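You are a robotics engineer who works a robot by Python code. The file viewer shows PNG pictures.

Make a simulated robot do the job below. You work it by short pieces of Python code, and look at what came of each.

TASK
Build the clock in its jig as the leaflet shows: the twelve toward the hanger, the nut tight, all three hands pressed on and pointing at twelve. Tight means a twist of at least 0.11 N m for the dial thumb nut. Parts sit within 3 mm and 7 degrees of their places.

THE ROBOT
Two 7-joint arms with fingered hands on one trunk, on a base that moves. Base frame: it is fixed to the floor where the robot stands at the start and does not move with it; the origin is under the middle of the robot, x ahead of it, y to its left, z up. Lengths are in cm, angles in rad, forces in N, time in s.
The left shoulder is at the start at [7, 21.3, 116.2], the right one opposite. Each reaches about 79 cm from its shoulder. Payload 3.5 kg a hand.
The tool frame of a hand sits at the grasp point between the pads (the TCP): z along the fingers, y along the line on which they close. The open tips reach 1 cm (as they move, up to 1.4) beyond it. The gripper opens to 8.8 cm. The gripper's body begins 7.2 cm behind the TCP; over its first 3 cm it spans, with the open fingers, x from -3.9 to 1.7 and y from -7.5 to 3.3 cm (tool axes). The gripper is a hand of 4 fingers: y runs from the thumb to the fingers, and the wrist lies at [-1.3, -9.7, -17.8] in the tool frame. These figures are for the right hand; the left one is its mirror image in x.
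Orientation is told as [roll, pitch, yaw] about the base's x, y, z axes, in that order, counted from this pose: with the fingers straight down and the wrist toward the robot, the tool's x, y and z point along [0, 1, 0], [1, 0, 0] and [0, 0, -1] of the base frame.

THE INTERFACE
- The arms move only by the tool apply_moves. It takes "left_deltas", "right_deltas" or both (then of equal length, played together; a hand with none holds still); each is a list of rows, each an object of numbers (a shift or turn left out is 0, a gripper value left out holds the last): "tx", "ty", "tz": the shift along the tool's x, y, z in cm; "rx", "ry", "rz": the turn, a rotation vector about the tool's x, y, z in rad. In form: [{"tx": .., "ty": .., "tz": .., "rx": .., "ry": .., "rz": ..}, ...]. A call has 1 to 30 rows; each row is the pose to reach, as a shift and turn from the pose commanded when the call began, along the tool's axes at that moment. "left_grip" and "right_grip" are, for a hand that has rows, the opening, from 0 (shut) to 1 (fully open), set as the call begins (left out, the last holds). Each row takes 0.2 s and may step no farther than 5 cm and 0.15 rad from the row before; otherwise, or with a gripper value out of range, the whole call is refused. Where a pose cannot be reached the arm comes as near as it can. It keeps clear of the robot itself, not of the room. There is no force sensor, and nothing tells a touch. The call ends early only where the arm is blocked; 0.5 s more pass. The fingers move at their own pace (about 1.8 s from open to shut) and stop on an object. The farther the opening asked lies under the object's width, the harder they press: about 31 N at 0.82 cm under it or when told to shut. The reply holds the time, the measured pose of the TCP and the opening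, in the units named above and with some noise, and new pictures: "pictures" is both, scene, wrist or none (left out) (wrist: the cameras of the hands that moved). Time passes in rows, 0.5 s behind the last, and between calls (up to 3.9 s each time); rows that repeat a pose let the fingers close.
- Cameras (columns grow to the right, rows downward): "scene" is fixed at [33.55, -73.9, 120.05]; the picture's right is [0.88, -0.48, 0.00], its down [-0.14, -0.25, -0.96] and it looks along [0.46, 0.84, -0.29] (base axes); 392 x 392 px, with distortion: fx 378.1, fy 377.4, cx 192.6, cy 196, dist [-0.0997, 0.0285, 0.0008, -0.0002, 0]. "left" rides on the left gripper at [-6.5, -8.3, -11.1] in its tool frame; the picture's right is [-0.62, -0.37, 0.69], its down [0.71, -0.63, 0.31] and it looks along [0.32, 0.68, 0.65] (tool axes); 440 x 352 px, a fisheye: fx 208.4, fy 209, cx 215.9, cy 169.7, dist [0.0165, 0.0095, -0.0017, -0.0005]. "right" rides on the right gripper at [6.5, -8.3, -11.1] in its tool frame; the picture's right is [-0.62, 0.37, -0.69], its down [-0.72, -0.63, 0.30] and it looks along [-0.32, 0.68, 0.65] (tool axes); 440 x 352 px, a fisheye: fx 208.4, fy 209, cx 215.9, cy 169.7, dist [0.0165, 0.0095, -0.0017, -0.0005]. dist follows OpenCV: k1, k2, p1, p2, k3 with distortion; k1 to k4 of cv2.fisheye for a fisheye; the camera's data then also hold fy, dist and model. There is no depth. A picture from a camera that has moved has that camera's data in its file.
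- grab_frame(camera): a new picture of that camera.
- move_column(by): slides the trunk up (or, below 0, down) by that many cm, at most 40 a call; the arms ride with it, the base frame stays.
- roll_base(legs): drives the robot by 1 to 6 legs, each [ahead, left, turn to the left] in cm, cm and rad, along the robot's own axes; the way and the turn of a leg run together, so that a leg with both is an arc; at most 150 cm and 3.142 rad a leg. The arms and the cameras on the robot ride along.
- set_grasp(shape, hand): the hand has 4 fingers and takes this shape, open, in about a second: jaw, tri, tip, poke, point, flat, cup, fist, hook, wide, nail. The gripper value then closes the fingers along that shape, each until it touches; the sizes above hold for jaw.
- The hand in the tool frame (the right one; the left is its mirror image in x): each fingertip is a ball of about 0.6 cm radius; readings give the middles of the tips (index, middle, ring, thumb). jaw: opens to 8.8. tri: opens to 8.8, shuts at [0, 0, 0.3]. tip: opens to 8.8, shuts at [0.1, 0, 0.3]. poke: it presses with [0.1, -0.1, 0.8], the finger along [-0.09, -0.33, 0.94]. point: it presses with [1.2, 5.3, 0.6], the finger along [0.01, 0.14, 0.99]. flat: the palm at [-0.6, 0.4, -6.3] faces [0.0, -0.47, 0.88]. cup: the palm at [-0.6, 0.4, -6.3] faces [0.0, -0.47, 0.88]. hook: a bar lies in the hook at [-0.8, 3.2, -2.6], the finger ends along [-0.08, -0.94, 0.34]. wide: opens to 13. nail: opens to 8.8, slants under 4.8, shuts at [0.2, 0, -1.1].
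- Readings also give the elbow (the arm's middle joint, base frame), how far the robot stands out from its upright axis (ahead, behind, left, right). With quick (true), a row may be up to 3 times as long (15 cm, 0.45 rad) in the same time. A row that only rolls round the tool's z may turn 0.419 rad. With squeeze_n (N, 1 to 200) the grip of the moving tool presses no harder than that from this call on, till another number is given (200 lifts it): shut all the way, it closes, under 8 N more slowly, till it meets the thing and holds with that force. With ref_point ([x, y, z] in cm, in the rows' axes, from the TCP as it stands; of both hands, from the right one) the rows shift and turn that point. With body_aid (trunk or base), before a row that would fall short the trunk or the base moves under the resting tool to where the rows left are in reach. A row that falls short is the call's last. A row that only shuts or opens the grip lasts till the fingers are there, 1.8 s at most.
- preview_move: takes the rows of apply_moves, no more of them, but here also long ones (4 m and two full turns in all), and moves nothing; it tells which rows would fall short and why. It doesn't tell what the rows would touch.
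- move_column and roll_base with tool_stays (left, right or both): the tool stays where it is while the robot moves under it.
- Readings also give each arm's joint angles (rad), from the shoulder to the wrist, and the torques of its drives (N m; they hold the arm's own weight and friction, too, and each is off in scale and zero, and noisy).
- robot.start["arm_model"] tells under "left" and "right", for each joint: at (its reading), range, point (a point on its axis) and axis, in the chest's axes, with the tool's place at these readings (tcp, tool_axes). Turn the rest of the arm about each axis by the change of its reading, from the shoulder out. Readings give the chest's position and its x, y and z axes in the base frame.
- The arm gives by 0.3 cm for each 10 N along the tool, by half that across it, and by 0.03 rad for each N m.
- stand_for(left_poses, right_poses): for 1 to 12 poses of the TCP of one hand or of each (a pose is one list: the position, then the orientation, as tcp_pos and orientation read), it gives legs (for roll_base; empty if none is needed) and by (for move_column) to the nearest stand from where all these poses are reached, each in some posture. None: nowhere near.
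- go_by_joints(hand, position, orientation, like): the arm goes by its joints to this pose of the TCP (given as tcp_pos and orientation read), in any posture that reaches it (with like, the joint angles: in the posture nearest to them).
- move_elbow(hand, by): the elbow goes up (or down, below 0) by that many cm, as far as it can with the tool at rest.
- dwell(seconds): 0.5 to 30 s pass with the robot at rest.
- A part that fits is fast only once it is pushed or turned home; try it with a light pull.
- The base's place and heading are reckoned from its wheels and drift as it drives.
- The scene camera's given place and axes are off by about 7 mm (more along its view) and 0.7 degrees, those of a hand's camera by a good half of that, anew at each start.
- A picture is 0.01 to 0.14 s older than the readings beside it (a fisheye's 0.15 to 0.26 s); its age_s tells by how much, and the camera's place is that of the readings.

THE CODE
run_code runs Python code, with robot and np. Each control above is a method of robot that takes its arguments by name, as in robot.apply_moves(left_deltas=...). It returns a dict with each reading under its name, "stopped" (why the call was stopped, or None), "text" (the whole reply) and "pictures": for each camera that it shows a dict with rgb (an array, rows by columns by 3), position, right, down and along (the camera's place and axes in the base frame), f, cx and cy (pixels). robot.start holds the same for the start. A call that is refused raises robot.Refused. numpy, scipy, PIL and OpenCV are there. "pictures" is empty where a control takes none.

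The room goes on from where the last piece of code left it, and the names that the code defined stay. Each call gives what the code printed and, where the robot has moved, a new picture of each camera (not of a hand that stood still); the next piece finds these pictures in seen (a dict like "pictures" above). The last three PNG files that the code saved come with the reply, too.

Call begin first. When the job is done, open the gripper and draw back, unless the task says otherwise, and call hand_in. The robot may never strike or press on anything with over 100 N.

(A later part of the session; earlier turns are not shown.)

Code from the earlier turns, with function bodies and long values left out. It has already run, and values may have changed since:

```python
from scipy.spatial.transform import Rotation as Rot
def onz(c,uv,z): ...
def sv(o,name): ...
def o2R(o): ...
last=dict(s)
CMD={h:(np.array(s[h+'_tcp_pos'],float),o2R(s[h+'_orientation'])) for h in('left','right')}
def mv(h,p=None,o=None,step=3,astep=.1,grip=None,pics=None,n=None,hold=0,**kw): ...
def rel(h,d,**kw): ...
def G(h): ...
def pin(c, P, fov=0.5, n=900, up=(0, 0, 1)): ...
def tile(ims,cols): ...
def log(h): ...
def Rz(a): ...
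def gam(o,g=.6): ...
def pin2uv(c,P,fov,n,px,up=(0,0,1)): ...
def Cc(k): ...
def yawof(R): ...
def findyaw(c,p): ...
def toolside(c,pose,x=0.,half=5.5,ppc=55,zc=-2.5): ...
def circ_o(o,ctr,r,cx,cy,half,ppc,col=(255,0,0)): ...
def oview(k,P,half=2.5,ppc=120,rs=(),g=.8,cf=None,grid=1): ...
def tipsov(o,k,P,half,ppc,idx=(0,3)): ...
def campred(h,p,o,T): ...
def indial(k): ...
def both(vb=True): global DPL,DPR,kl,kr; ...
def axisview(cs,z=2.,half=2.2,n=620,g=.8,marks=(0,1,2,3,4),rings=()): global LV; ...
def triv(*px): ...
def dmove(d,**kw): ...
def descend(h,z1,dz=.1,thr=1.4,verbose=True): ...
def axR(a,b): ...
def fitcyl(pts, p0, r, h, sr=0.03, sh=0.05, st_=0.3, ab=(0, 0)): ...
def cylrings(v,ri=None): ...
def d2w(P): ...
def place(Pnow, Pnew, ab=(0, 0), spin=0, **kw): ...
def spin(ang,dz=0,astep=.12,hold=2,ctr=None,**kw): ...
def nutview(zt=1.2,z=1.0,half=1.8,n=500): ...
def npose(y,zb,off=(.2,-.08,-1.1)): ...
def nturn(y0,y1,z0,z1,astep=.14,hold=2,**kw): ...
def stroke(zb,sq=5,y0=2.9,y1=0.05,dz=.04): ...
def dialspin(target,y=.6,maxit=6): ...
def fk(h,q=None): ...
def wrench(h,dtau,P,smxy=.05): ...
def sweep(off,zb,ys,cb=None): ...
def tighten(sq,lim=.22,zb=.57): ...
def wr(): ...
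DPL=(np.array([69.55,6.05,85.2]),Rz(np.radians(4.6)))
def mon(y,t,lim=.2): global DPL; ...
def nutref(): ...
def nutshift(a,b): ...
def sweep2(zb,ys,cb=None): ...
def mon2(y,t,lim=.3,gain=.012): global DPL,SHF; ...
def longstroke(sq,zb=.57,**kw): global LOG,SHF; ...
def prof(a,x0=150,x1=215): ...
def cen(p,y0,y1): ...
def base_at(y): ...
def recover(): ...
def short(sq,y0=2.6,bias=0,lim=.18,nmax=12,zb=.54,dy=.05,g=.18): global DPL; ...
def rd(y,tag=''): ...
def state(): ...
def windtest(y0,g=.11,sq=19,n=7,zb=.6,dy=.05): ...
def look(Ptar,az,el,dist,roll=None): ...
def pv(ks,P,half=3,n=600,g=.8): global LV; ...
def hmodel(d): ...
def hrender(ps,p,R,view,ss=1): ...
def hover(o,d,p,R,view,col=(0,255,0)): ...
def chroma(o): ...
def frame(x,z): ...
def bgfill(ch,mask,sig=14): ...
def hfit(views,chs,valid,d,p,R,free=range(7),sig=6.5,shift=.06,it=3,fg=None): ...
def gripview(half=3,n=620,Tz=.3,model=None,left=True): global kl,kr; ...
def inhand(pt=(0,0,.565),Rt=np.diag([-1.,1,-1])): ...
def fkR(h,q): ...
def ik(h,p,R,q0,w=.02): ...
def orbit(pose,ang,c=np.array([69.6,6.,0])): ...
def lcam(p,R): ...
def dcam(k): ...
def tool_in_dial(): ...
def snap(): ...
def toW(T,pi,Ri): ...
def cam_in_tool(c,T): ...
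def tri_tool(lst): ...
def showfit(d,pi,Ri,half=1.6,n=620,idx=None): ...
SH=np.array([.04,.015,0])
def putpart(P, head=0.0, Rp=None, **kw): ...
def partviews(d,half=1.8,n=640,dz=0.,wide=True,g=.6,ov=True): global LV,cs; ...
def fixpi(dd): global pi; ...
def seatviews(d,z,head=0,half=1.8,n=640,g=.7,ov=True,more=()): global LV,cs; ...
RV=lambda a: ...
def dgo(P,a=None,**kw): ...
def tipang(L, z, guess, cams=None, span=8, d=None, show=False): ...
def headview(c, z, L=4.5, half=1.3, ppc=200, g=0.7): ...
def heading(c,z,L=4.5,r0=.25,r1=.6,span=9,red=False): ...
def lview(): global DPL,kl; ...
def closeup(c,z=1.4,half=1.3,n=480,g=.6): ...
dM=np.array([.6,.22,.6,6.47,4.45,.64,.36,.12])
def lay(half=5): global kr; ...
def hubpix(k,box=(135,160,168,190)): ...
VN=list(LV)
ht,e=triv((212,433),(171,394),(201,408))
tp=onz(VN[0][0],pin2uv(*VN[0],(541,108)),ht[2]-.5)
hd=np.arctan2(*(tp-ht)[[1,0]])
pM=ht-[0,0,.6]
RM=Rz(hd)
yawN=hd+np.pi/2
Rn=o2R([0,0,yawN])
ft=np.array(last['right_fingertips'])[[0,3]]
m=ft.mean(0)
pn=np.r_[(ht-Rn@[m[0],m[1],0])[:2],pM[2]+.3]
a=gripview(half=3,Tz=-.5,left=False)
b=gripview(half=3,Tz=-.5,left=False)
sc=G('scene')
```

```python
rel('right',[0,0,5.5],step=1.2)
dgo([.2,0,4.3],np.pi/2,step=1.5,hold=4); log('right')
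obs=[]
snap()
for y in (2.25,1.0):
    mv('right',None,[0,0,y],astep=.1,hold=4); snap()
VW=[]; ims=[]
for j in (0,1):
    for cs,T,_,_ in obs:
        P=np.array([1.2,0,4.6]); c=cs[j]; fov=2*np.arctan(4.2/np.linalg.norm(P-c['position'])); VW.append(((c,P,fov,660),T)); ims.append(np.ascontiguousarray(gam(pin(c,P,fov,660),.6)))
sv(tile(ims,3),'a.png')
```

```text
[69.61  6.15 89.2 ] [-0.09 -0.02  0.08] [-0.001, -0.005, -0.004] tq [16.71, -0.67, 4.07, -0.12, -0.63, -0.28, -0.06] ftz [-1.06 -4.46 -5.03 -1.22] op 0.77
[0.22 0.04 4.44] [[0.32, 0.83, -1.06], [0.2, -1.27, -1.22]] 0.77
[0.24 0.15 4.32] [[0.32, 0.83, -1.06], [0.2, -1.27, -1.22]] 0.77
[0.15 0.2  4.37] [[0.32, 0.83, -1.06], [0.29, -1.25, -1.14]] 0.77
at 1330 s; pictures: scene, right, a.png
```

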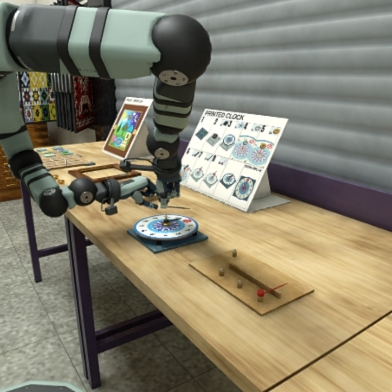

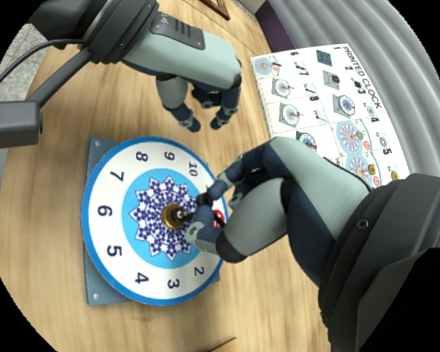

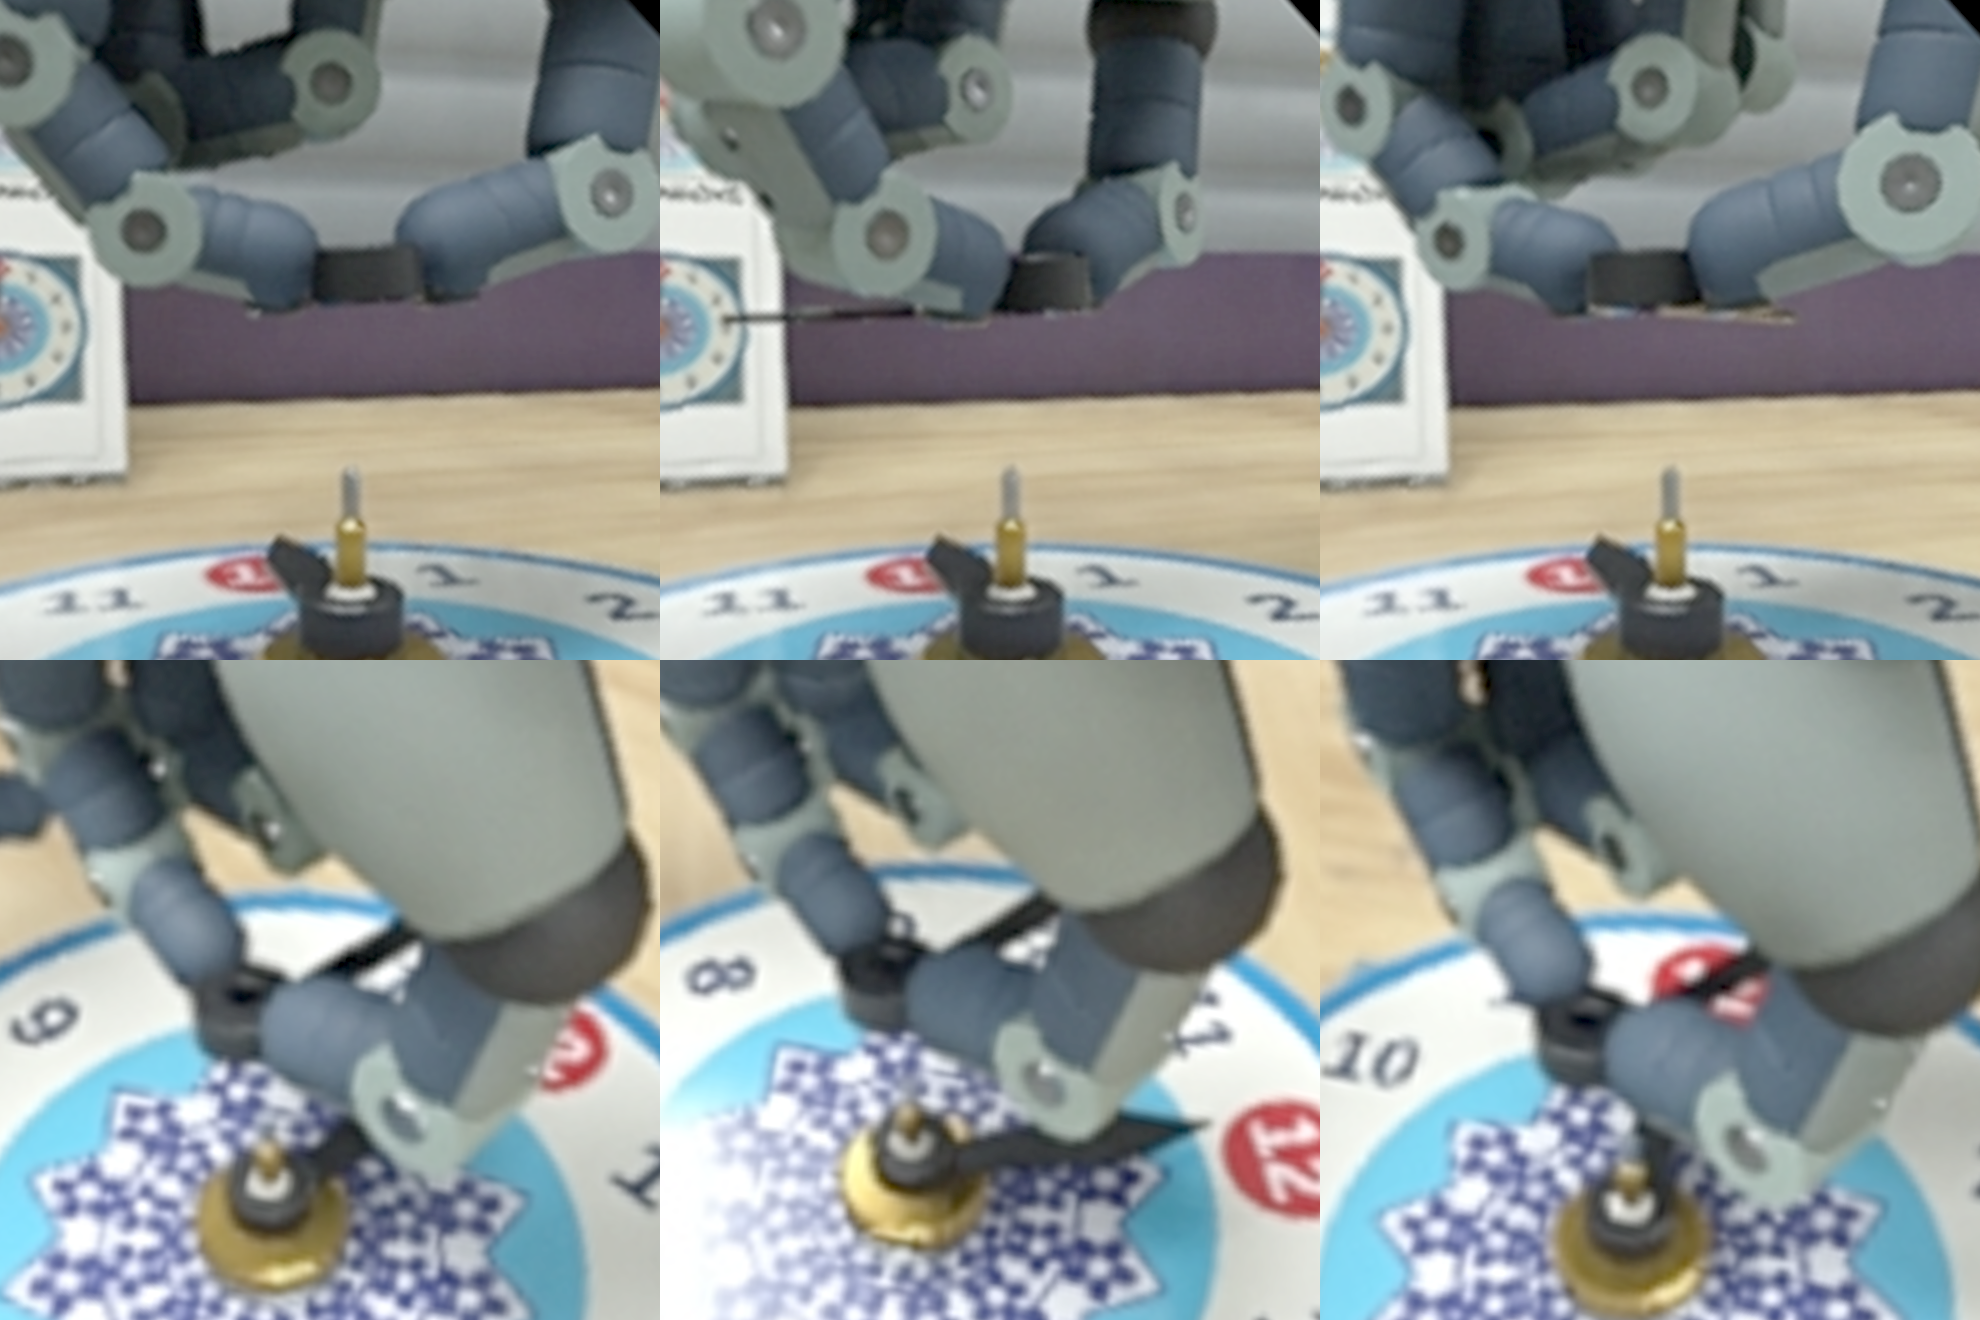

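```python
tip,e=tri_tool([(1,(62,320)),(2,(478,321))]); print(tip,e)
pi=np.array([.27,-.17,-.5]); x=(tip+[0,0,.05]-pi); print(np.linalg.norm(x)); x/=np.linalg.norm(x); z=np.array([0,0,-1.]); Ri=frame(x,z-x*(x@z)); print(Ri)
dM=np.array([.6,.22,.6,6.55,4.5,.64,.36,.1])
sv(tile(showfit(dM,pi,Ri),3),'a.png')
```

```text
[-5.93 -0.1  -0.22] [0.7, 0.7]
6.210368265710975
[[-1.    0.01 -0.05]
 [ 0.01  1.    0.  ]
 [ 0.05  0.   -1.  ]]
at 1330 s; pictures: a.png
```

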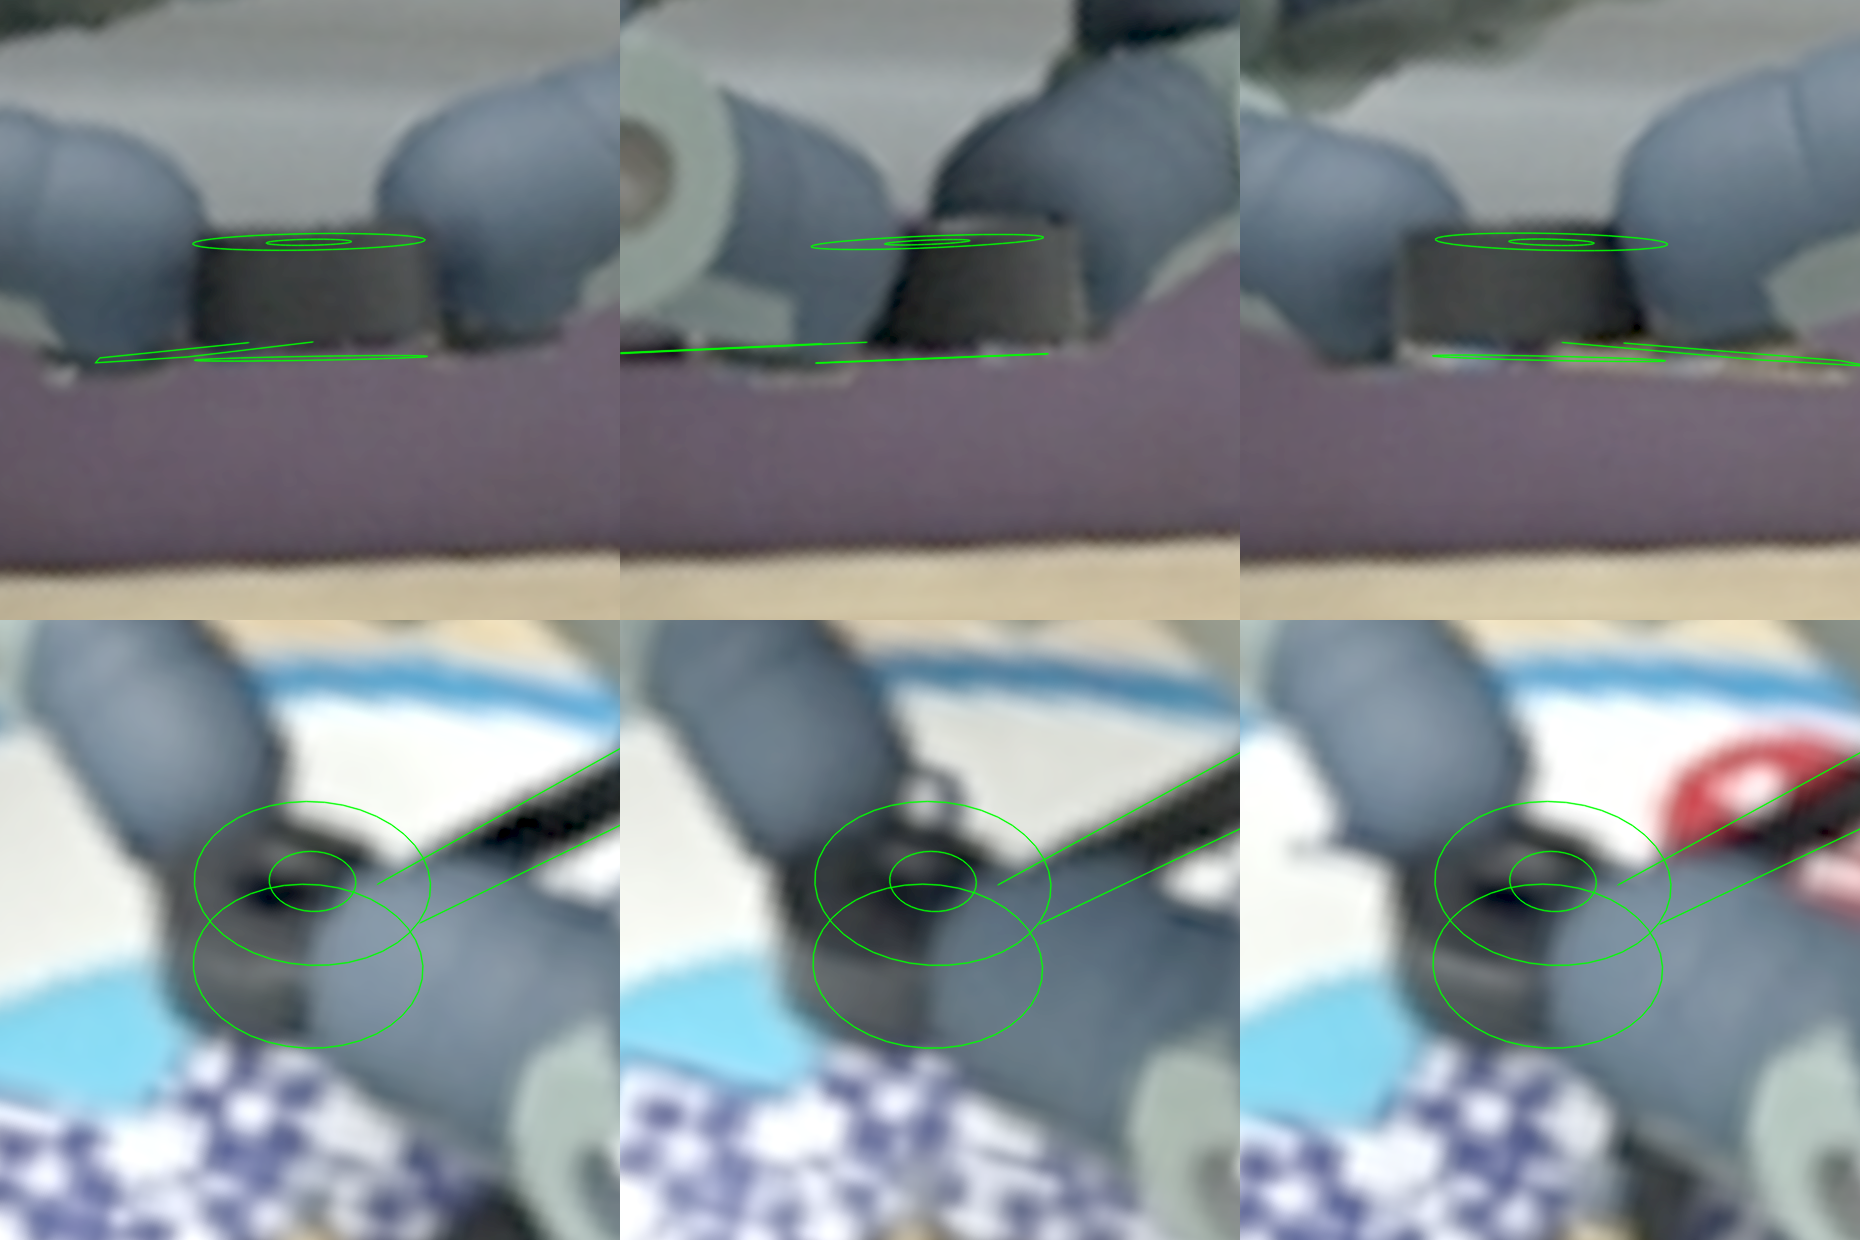

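```python
pi=np.array([.5,-.13,-.56]); x=(tip+[0,0,.05]-pi); x/=np.linalg.norm(x); Ri=frame(x,z-x*(x@z))@Rot.from_rotvec([-.015,0,0]).as_matrix(); dM[0]=.62
HD=np.radians(.8)
putpart(SH+[0,0,4.6],HD,astep=.1); putpart(SH+[0,0,3.4],HD,step=.4,hold=4); log('right')
sv(tile(partviews(dM),3),'a.png')
```

```text
[70.04  6.14 87.7 ] [-0.09  0.   -0.05] [-0.003, 0.002, -0.005] tq [17.69, -0.04, 4.06, 0.25, -0.6, -0.28, -0.06] ftz [-1.06 -4.46 -5.03 -1.14] op 0.77
model: hub [-0.02 -0.04  3.38] head 0.7 axis [-0.  0.  1.] op 0.77 dial [69.4   5.84 85.03] [-0.31 -0.3   4.23]
at 1334 s; pictures: scene, right, a.png
```

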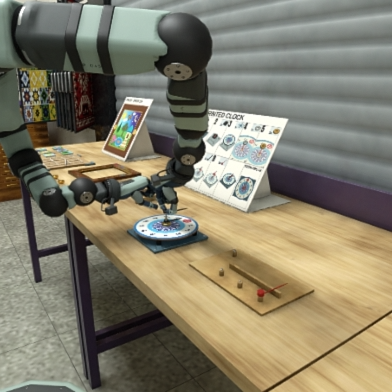

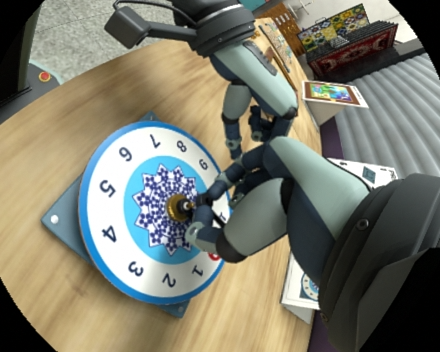

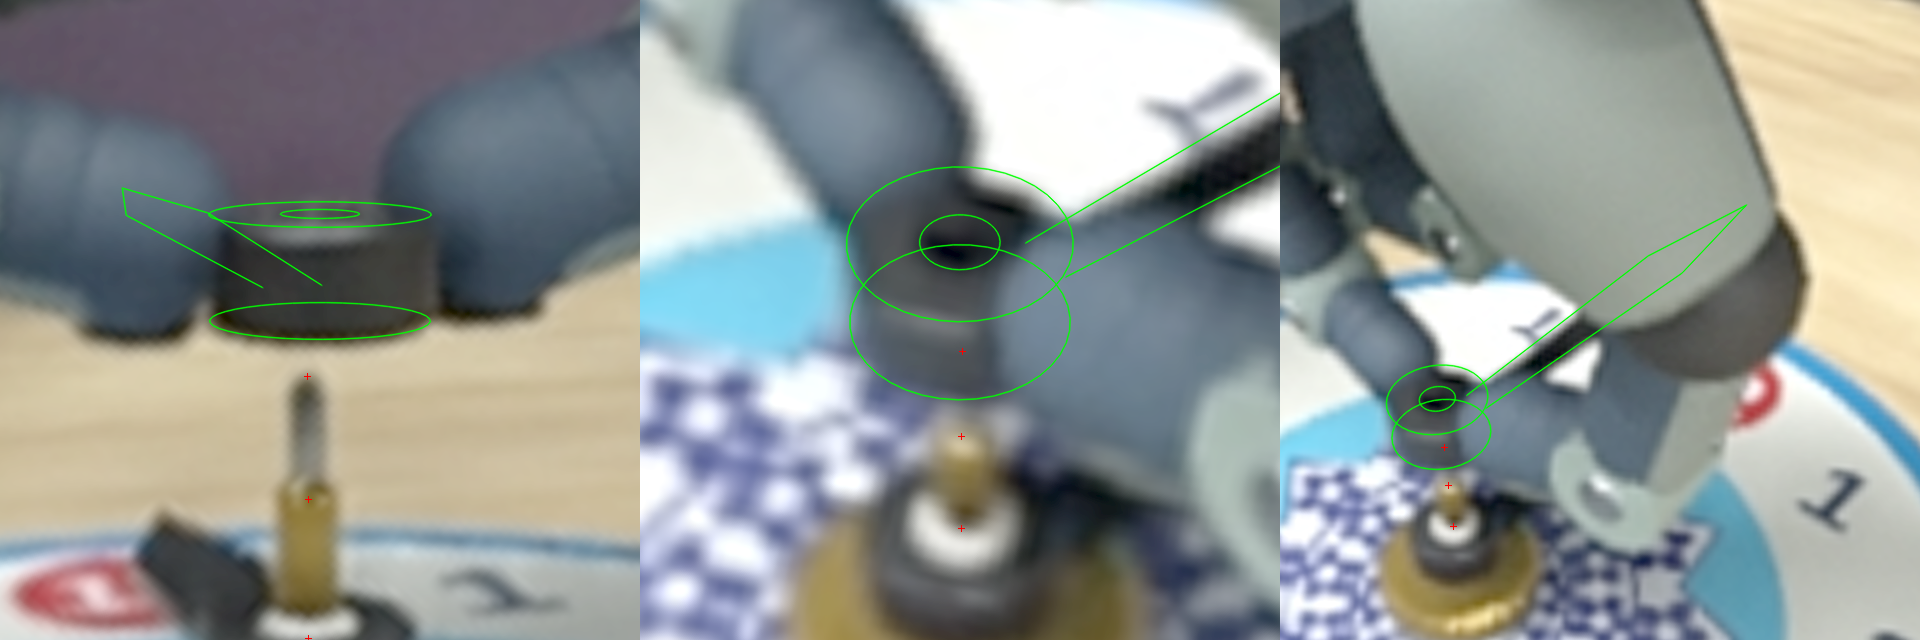

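```python
fixpi([.01,-.04,-.04])
dmove([.05,.1,0],hold=3); a=partviews(dM,wide=False,half=1.4)
T0=np.array(last['right_joint torques'])
dmove([0,0,-.75],step=.15,hold=3); print(np.array(last['right_joint torques'])-T0); b=partviews(dM,wide=False,half=1.4)
sv(tile(a+b,2),'a.png')
```

```text
model: hub [ 0.08 -0.02  3.38] head 0.7 axis [-0.  0.  1.] op 0.77 dial [69.4   5.83 85.03] [-0.31 -0.3   4.22]
[ 0.15  0.19  0.02 -0.07 -0.01  0.    0.01]
model: hub [ 0.1  -0.06  2.63] head 0.7 axis [0. 0. 1.] op 0.77 dial [69.4   5.84 85.03] [-0.31 -0.29  4.24]
at 1336 s; pictures: scene, right, a.png
```

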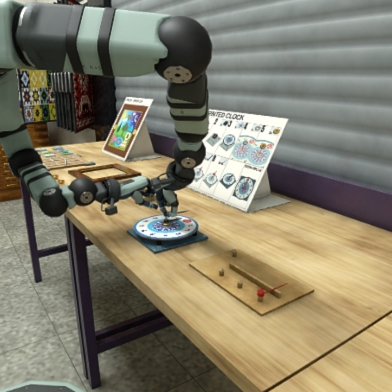

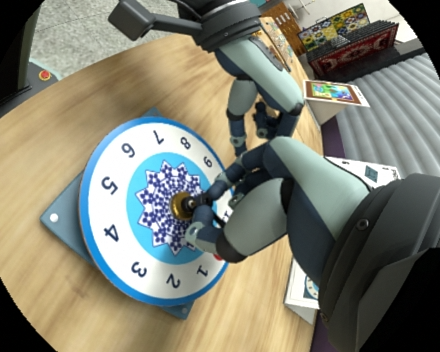

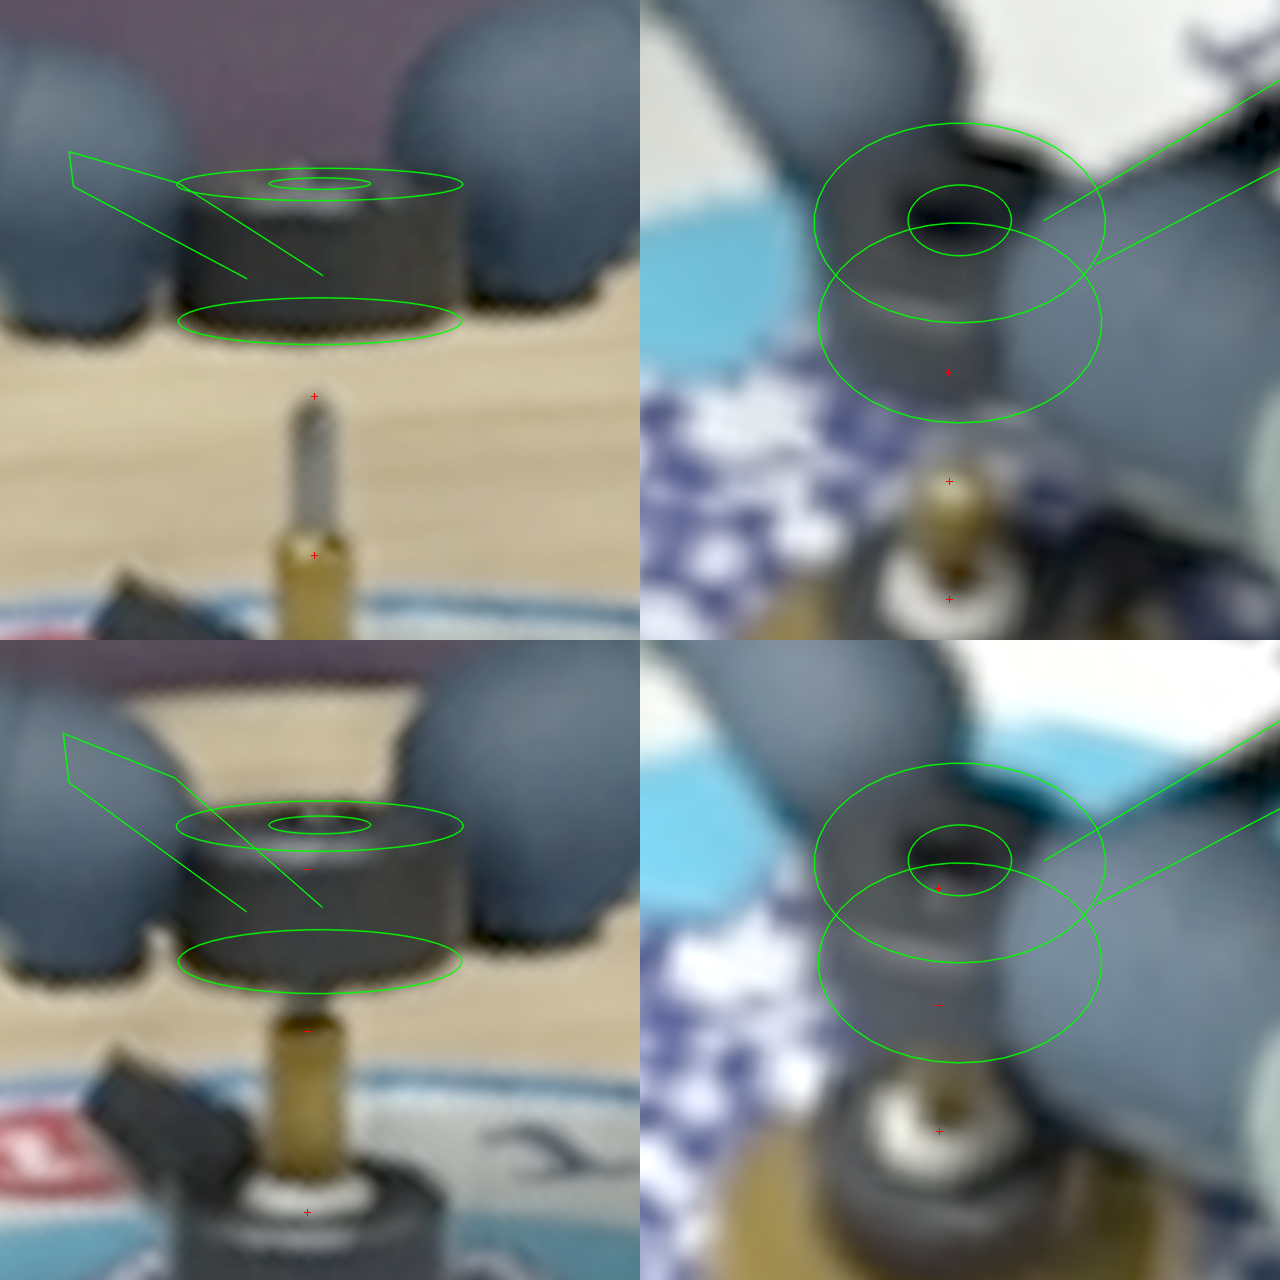

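```python
dmove([-.05,.07,-.05],hold=3); ims=partviews(dM,wide=False,half=1.4,n=480)
T0=np.array(last['right_joint torques'])
for i in range(12):
    dmove([0,0,-.1],hold=2); dT=np.array(last['right_joint torques'])-T0; print(i,dT[:4])
    if i%3==2 or dT[0]<-1.3: ims+=partviews(dM,wide=False,half=1.4,n=480)[:1]
    if dT[0]<-1.3: break
sv(tile(ims,4),'a.png')
```

```text
model: hub [0.08 0.08 2.56] head 0.7 axis [0. 0. 1.] op 0.76 dial [69.4   5.84 85.03] [-0.31 -0.29  4.24]
0 [-0.16 -0.22  0.    0.03]
1 [-0.08 -0.05  0.    0.01]
2 [-0.52 -0.29 -0.17  0.57]
model: hub [0.11 0.03 2.35] head 0.7 axis [-0.  0.  1.] op 0.77 dial [69.4   5.84 85.02] [-0.3  -0.29  4.25]
3 [-0.56 -0.33 -0.07 -0.1 ]
4 [-0.16 -0.13  0.05  0.14]
5 [-0.43 -0.17  0.02  0.45]
model: hub [0.04 0.01 2.01] head 0.7 axis [-0.  0.  1.] op 0.77 dial [69.4   5.84 85.03] [-0.31 -0.29  4.21]
6 [-0.34 -0.26 -0.06  0.22]
7 [-0.94 -0.25 -0.11 -0.01]
8 [-1.31 -0.44 -0.18  0.92]
model: hub [0.03 0.04 1.75] head 1.0 axis [0. 0. 1.] op 0.76 dial [69.37  5.87 85.03] [-0.34 -0.32  3.9 ]
at 1344 s; pictures: scene, right, a.png
```

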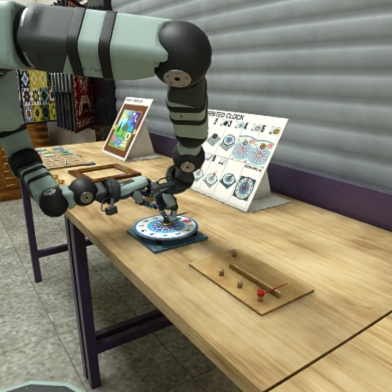

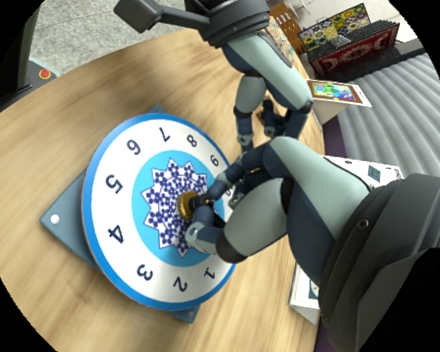

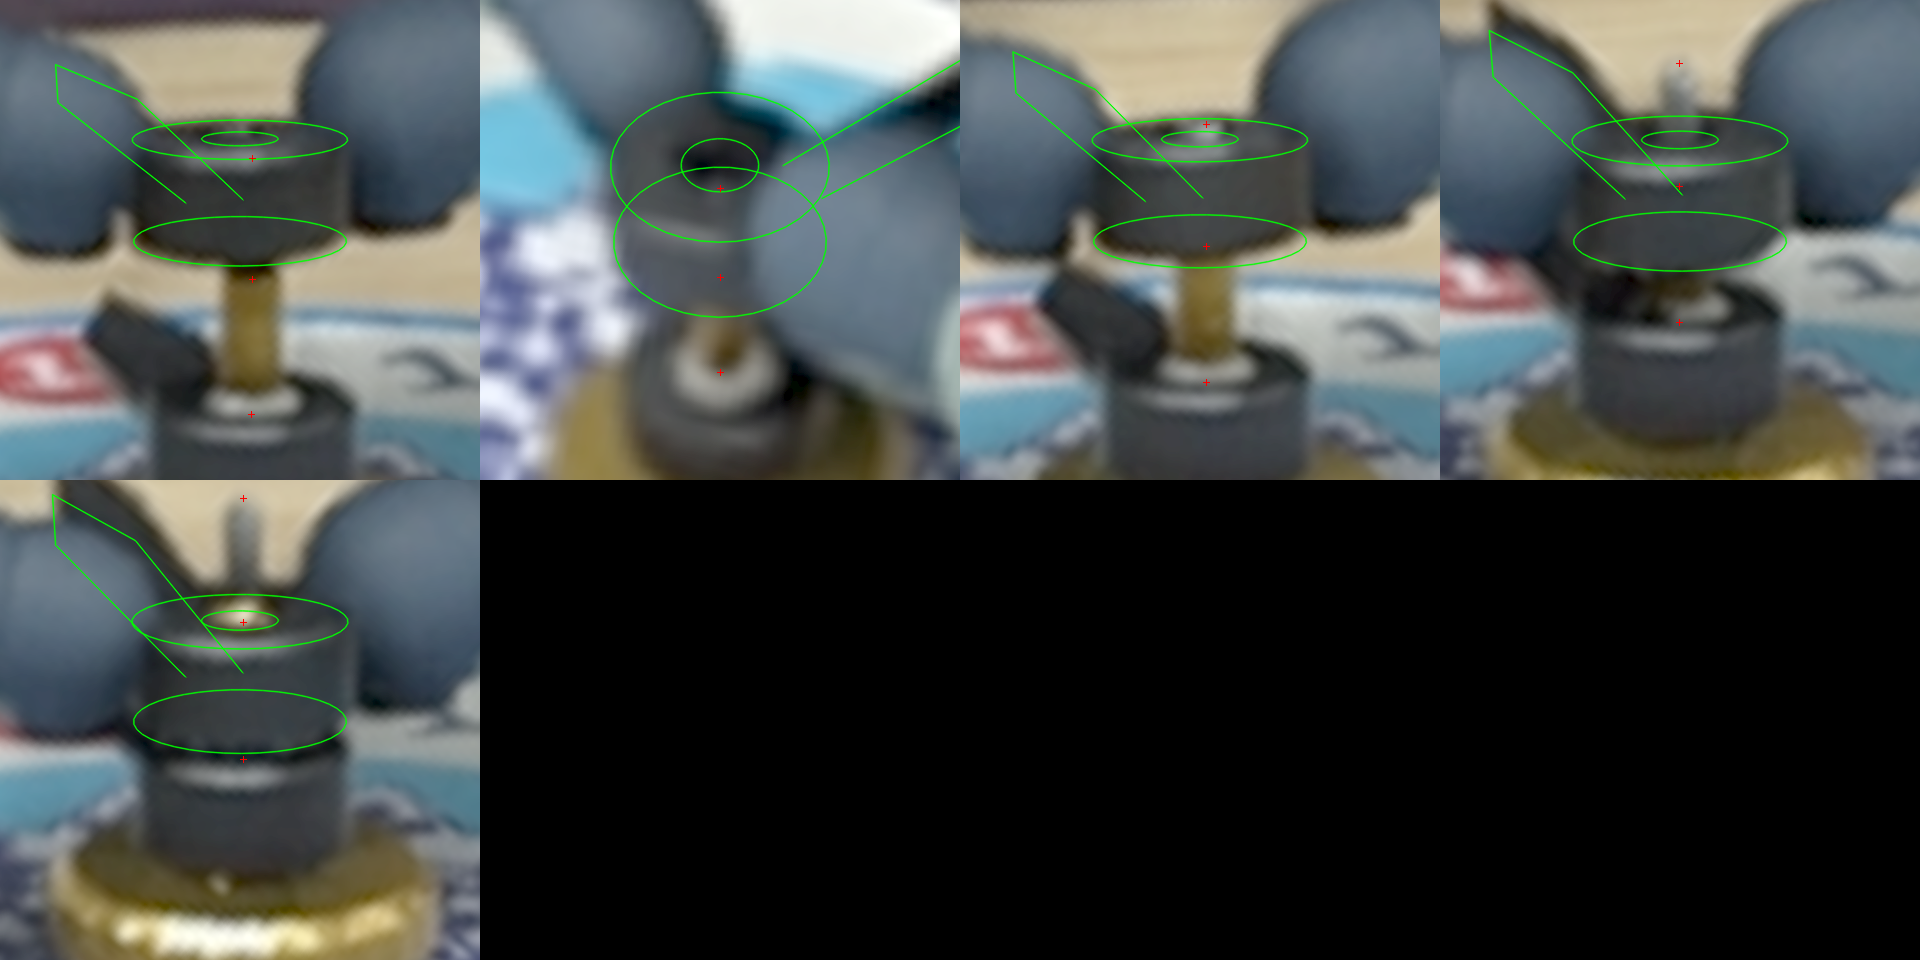

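```python
ims=[closeup(cs[0],z=2,half=1.5)]
for i in range(7):
    dmove([0,0,-.09],hold=2); dT=np.array(last['right_joint torques'])-T0; c=lview(); print(i,dT[:4],DPL[0],np.degrees(Rot.from_matrix(DPL[1]).as_euler('xyz')),last['right_opening']); ims.append(closeup(c,z=2,half=1.5))
    if dT[0]<-4.5: break
sv(tile(ims,4),'a.png')
```

```text
0 [-1.35 -0.14 -0.17  1.2 ] [69.38  5.86 85.03] [-0.32 -0.31  3.89] 0.76
1 [-0.87 -0.47 -0.38  0.4 ] [69.39  5.85 85.02] [-0.31 -0.31  3.91] 0.76
2 [-1.74 -0.44 -0.59  0.17] [69.37  5.86 85.03] [-0.32 -0.32  3.91] 0.77
3 [-2.46 -0.6  -0.73  0.79] [69.38  5.87 85.03] [-0.33 -0.33  3.91] 0.77
4 [-2.39 -0.51 -0.9   0.5 ] [69.39  5.86 85.02] [-0.33 -0.3   3.91] 0.82
5 [-3.03 -0.78 -1.15  1.08] [69.39  5.87 85.02] [-0.35 -0.32  3.91] 0.83
6 [-3.88 -0.96 -1.23  1.07] [69.39  5.88 85.02] [-0.35 -0.32  3.9 ] 0.83
at 1349 s; pictures: scene, right, a.png
```

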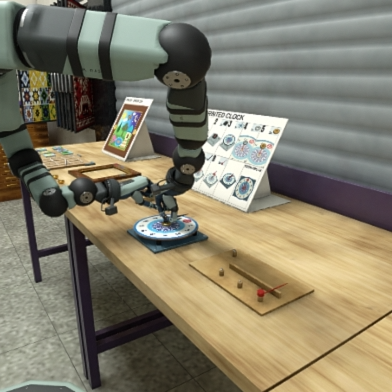

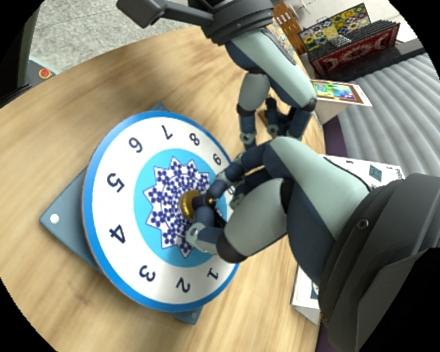

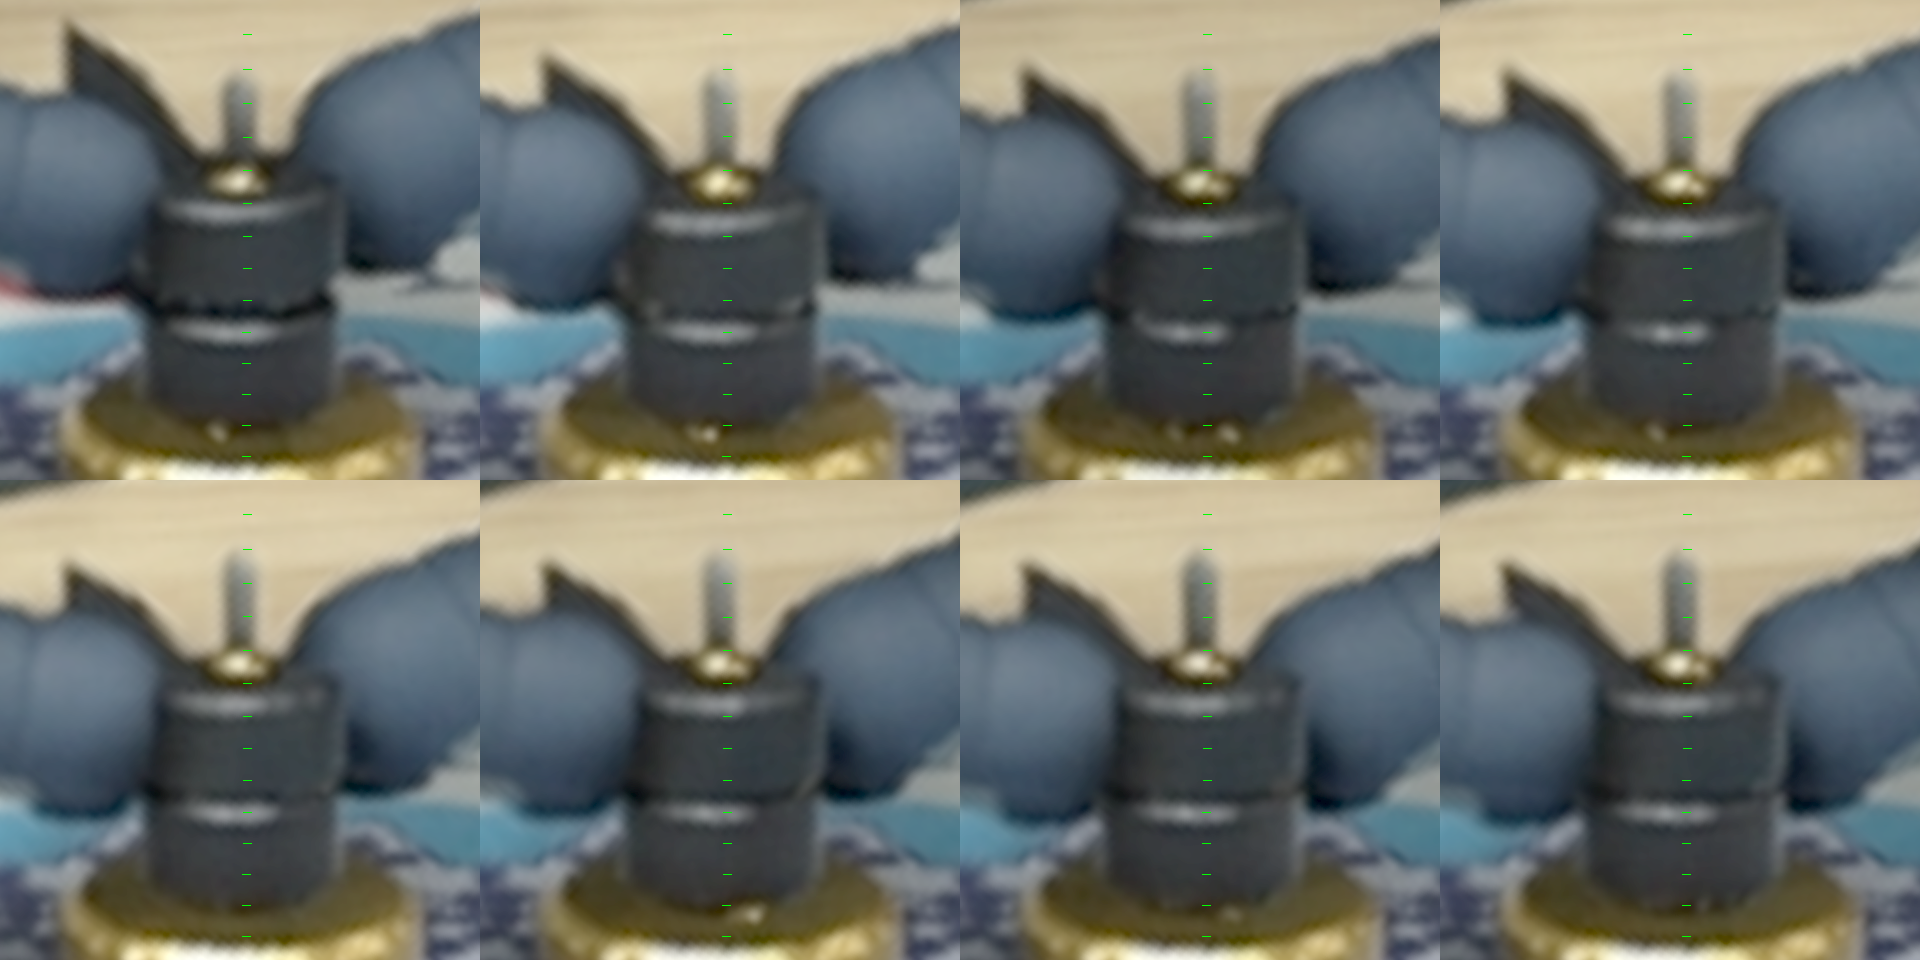

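```python
ims=[ims[-1]]; z0=CMD['right'][0][2]
for dz in (.35,.2,.12,.12,.12,.12):
    dmove([0,0,dz],step=.12,hold=3); dT=np.array(last['right_joint torques'])-T0; c=lview(); print(round(CMD['right'][0][2]-z0,2),dT[:4],DPL[0],np.degrees(Rot.from_matrix(DPL[1]).as_euler('xyz')),last['right_opening']); ims.append(closeup(c,z=2,half=1.5))
    if DPL[0][2]>85.1: break
sv(tile(ims,4),'a.png')
```

```text
0.35 [-2.06 -0.53 -0.64  1.4 ] [69.37  5.87 85.02] [-0.35 -0.37  3.91] 0.67
0.55 [-1.88 -0.34 -0.41  1.26] [69.36  5.87 85.05] [-0.35 -0.71  3.9 ] 0.66
0.67 [-1.72 -0.32 -0.45  1.4 ] [69.35  5.86 85.06] [-0.31 -0.88  3.9 ] 0.66
0.79 [-1.26 -0.28 -0.23  1.46] [69.33  5.86 85.1 ] [-0.27 -1.3   3.91] 0.65
0.91 [-0.98 -0.63  0.01  1.56] [69.33  5.88 85.12] [-0.28 -1.55  3.91] 0.65
at 1354 s; pictures: scene, right, a.png
```

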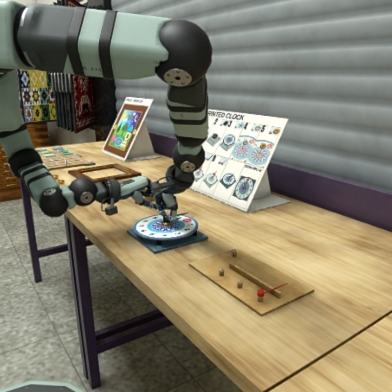

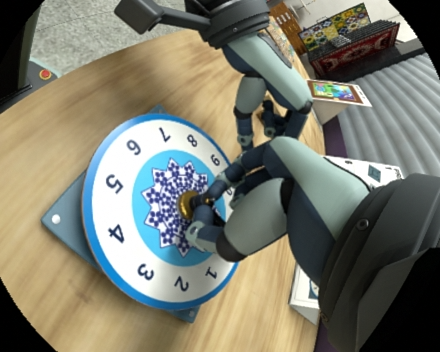

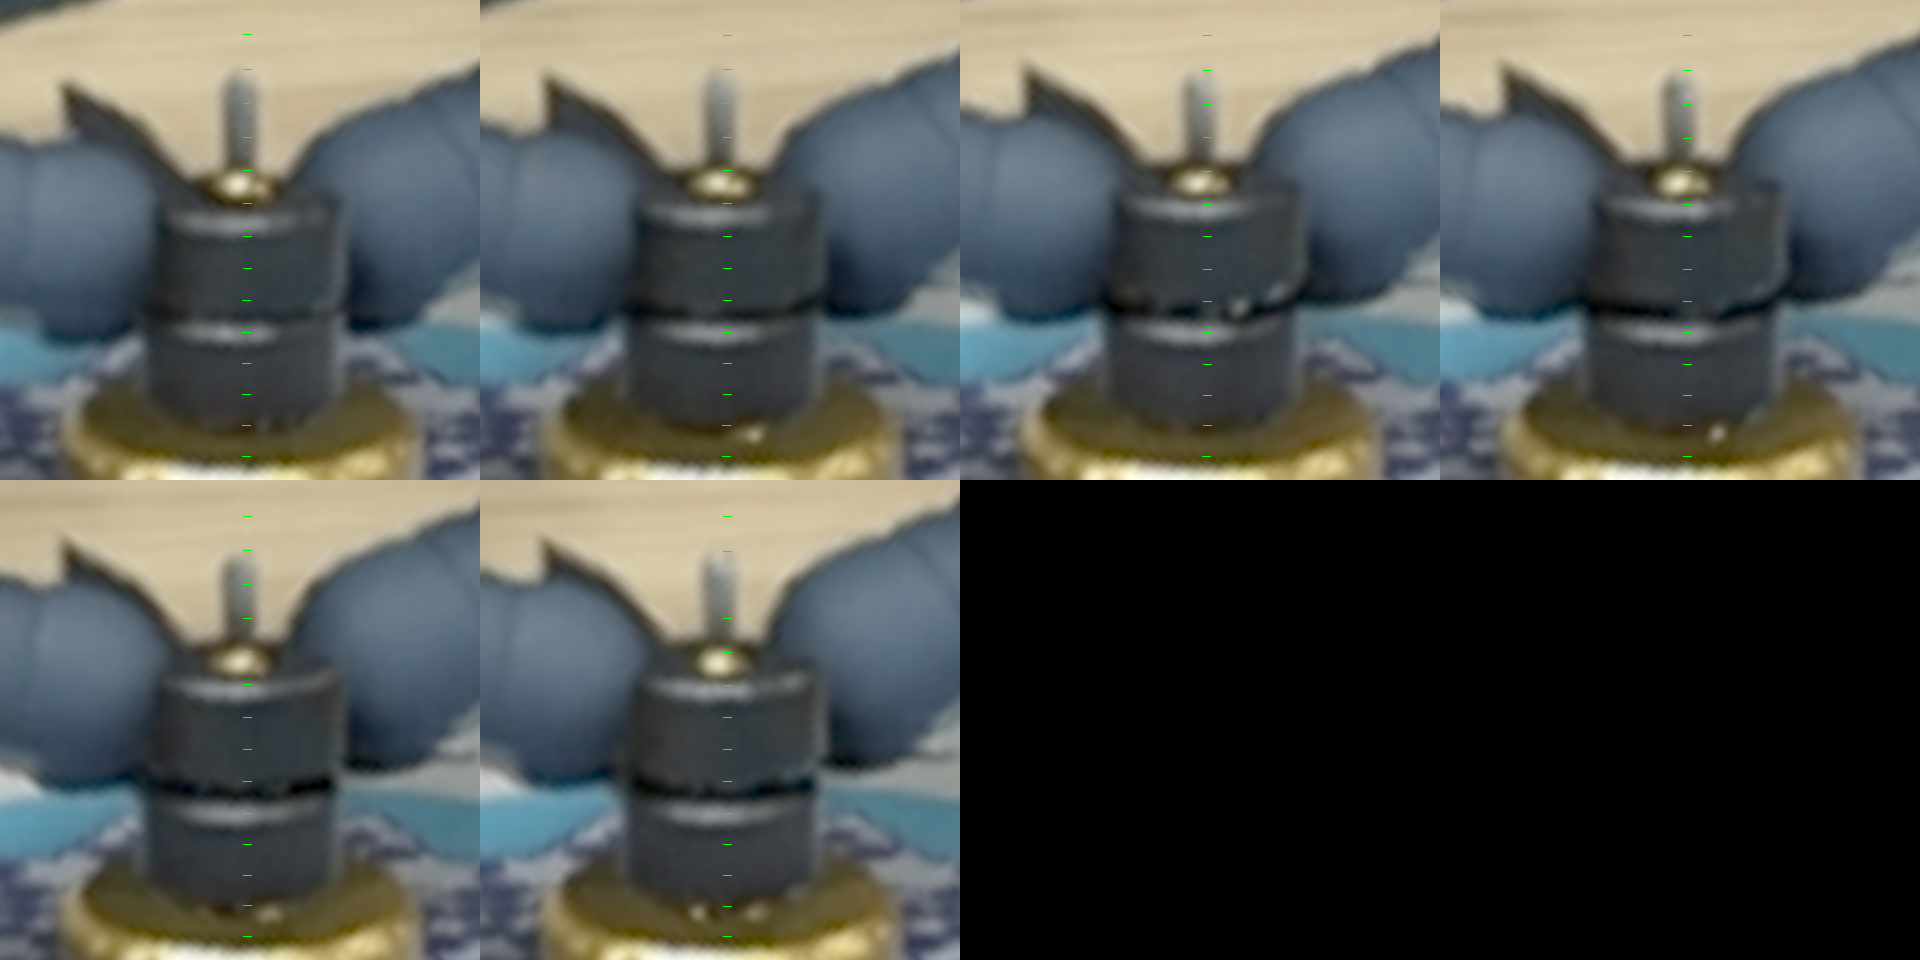

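```python
dmove([.1,0,-.35],step=.1,hold=3); c=lview(); print(DPL[0],np.degrees(Rot.from_matrix(DPL[1]).as_euler('xyz'))); ims=[closeup(c,z=2,half=1.5)]
mv('right',grip=.28,hold=8); c=lview(); ims.append(closeup(c,z=2,half=1.5))
dmove([0,0,3.2],step=.6,hold=3); log('right')
a=seatviews(dM,1.72,head=0.8,half=1.8); ims.append(closeup(cs[0],z=2,half=1.5)); print(heading(cs[0],1.8,L=6.55,r0=.5,r1=1.2))
sv(tile(ims,3),'a.png'); sv(tile(a,3),'b.png')
```

```text
[69.38  5.89 85.06] [-0.97 -0.32  3.88]
[70.12  6.32 89.13] [-0.05 -0.1   0.06] [-0.003, 0.002, -0.004] tq [17.72, -0.09, 4.19, 0.51, -0.57, -0.36, -0.04] ftz [-1.04 -4.   -4.71 -1.14] op 2.53
dial [69.38  5.84 85.01] [-0.31 -0.27  3.86]
1.03
at 1360 s; pictures: scene, right, a.png, b.png
```

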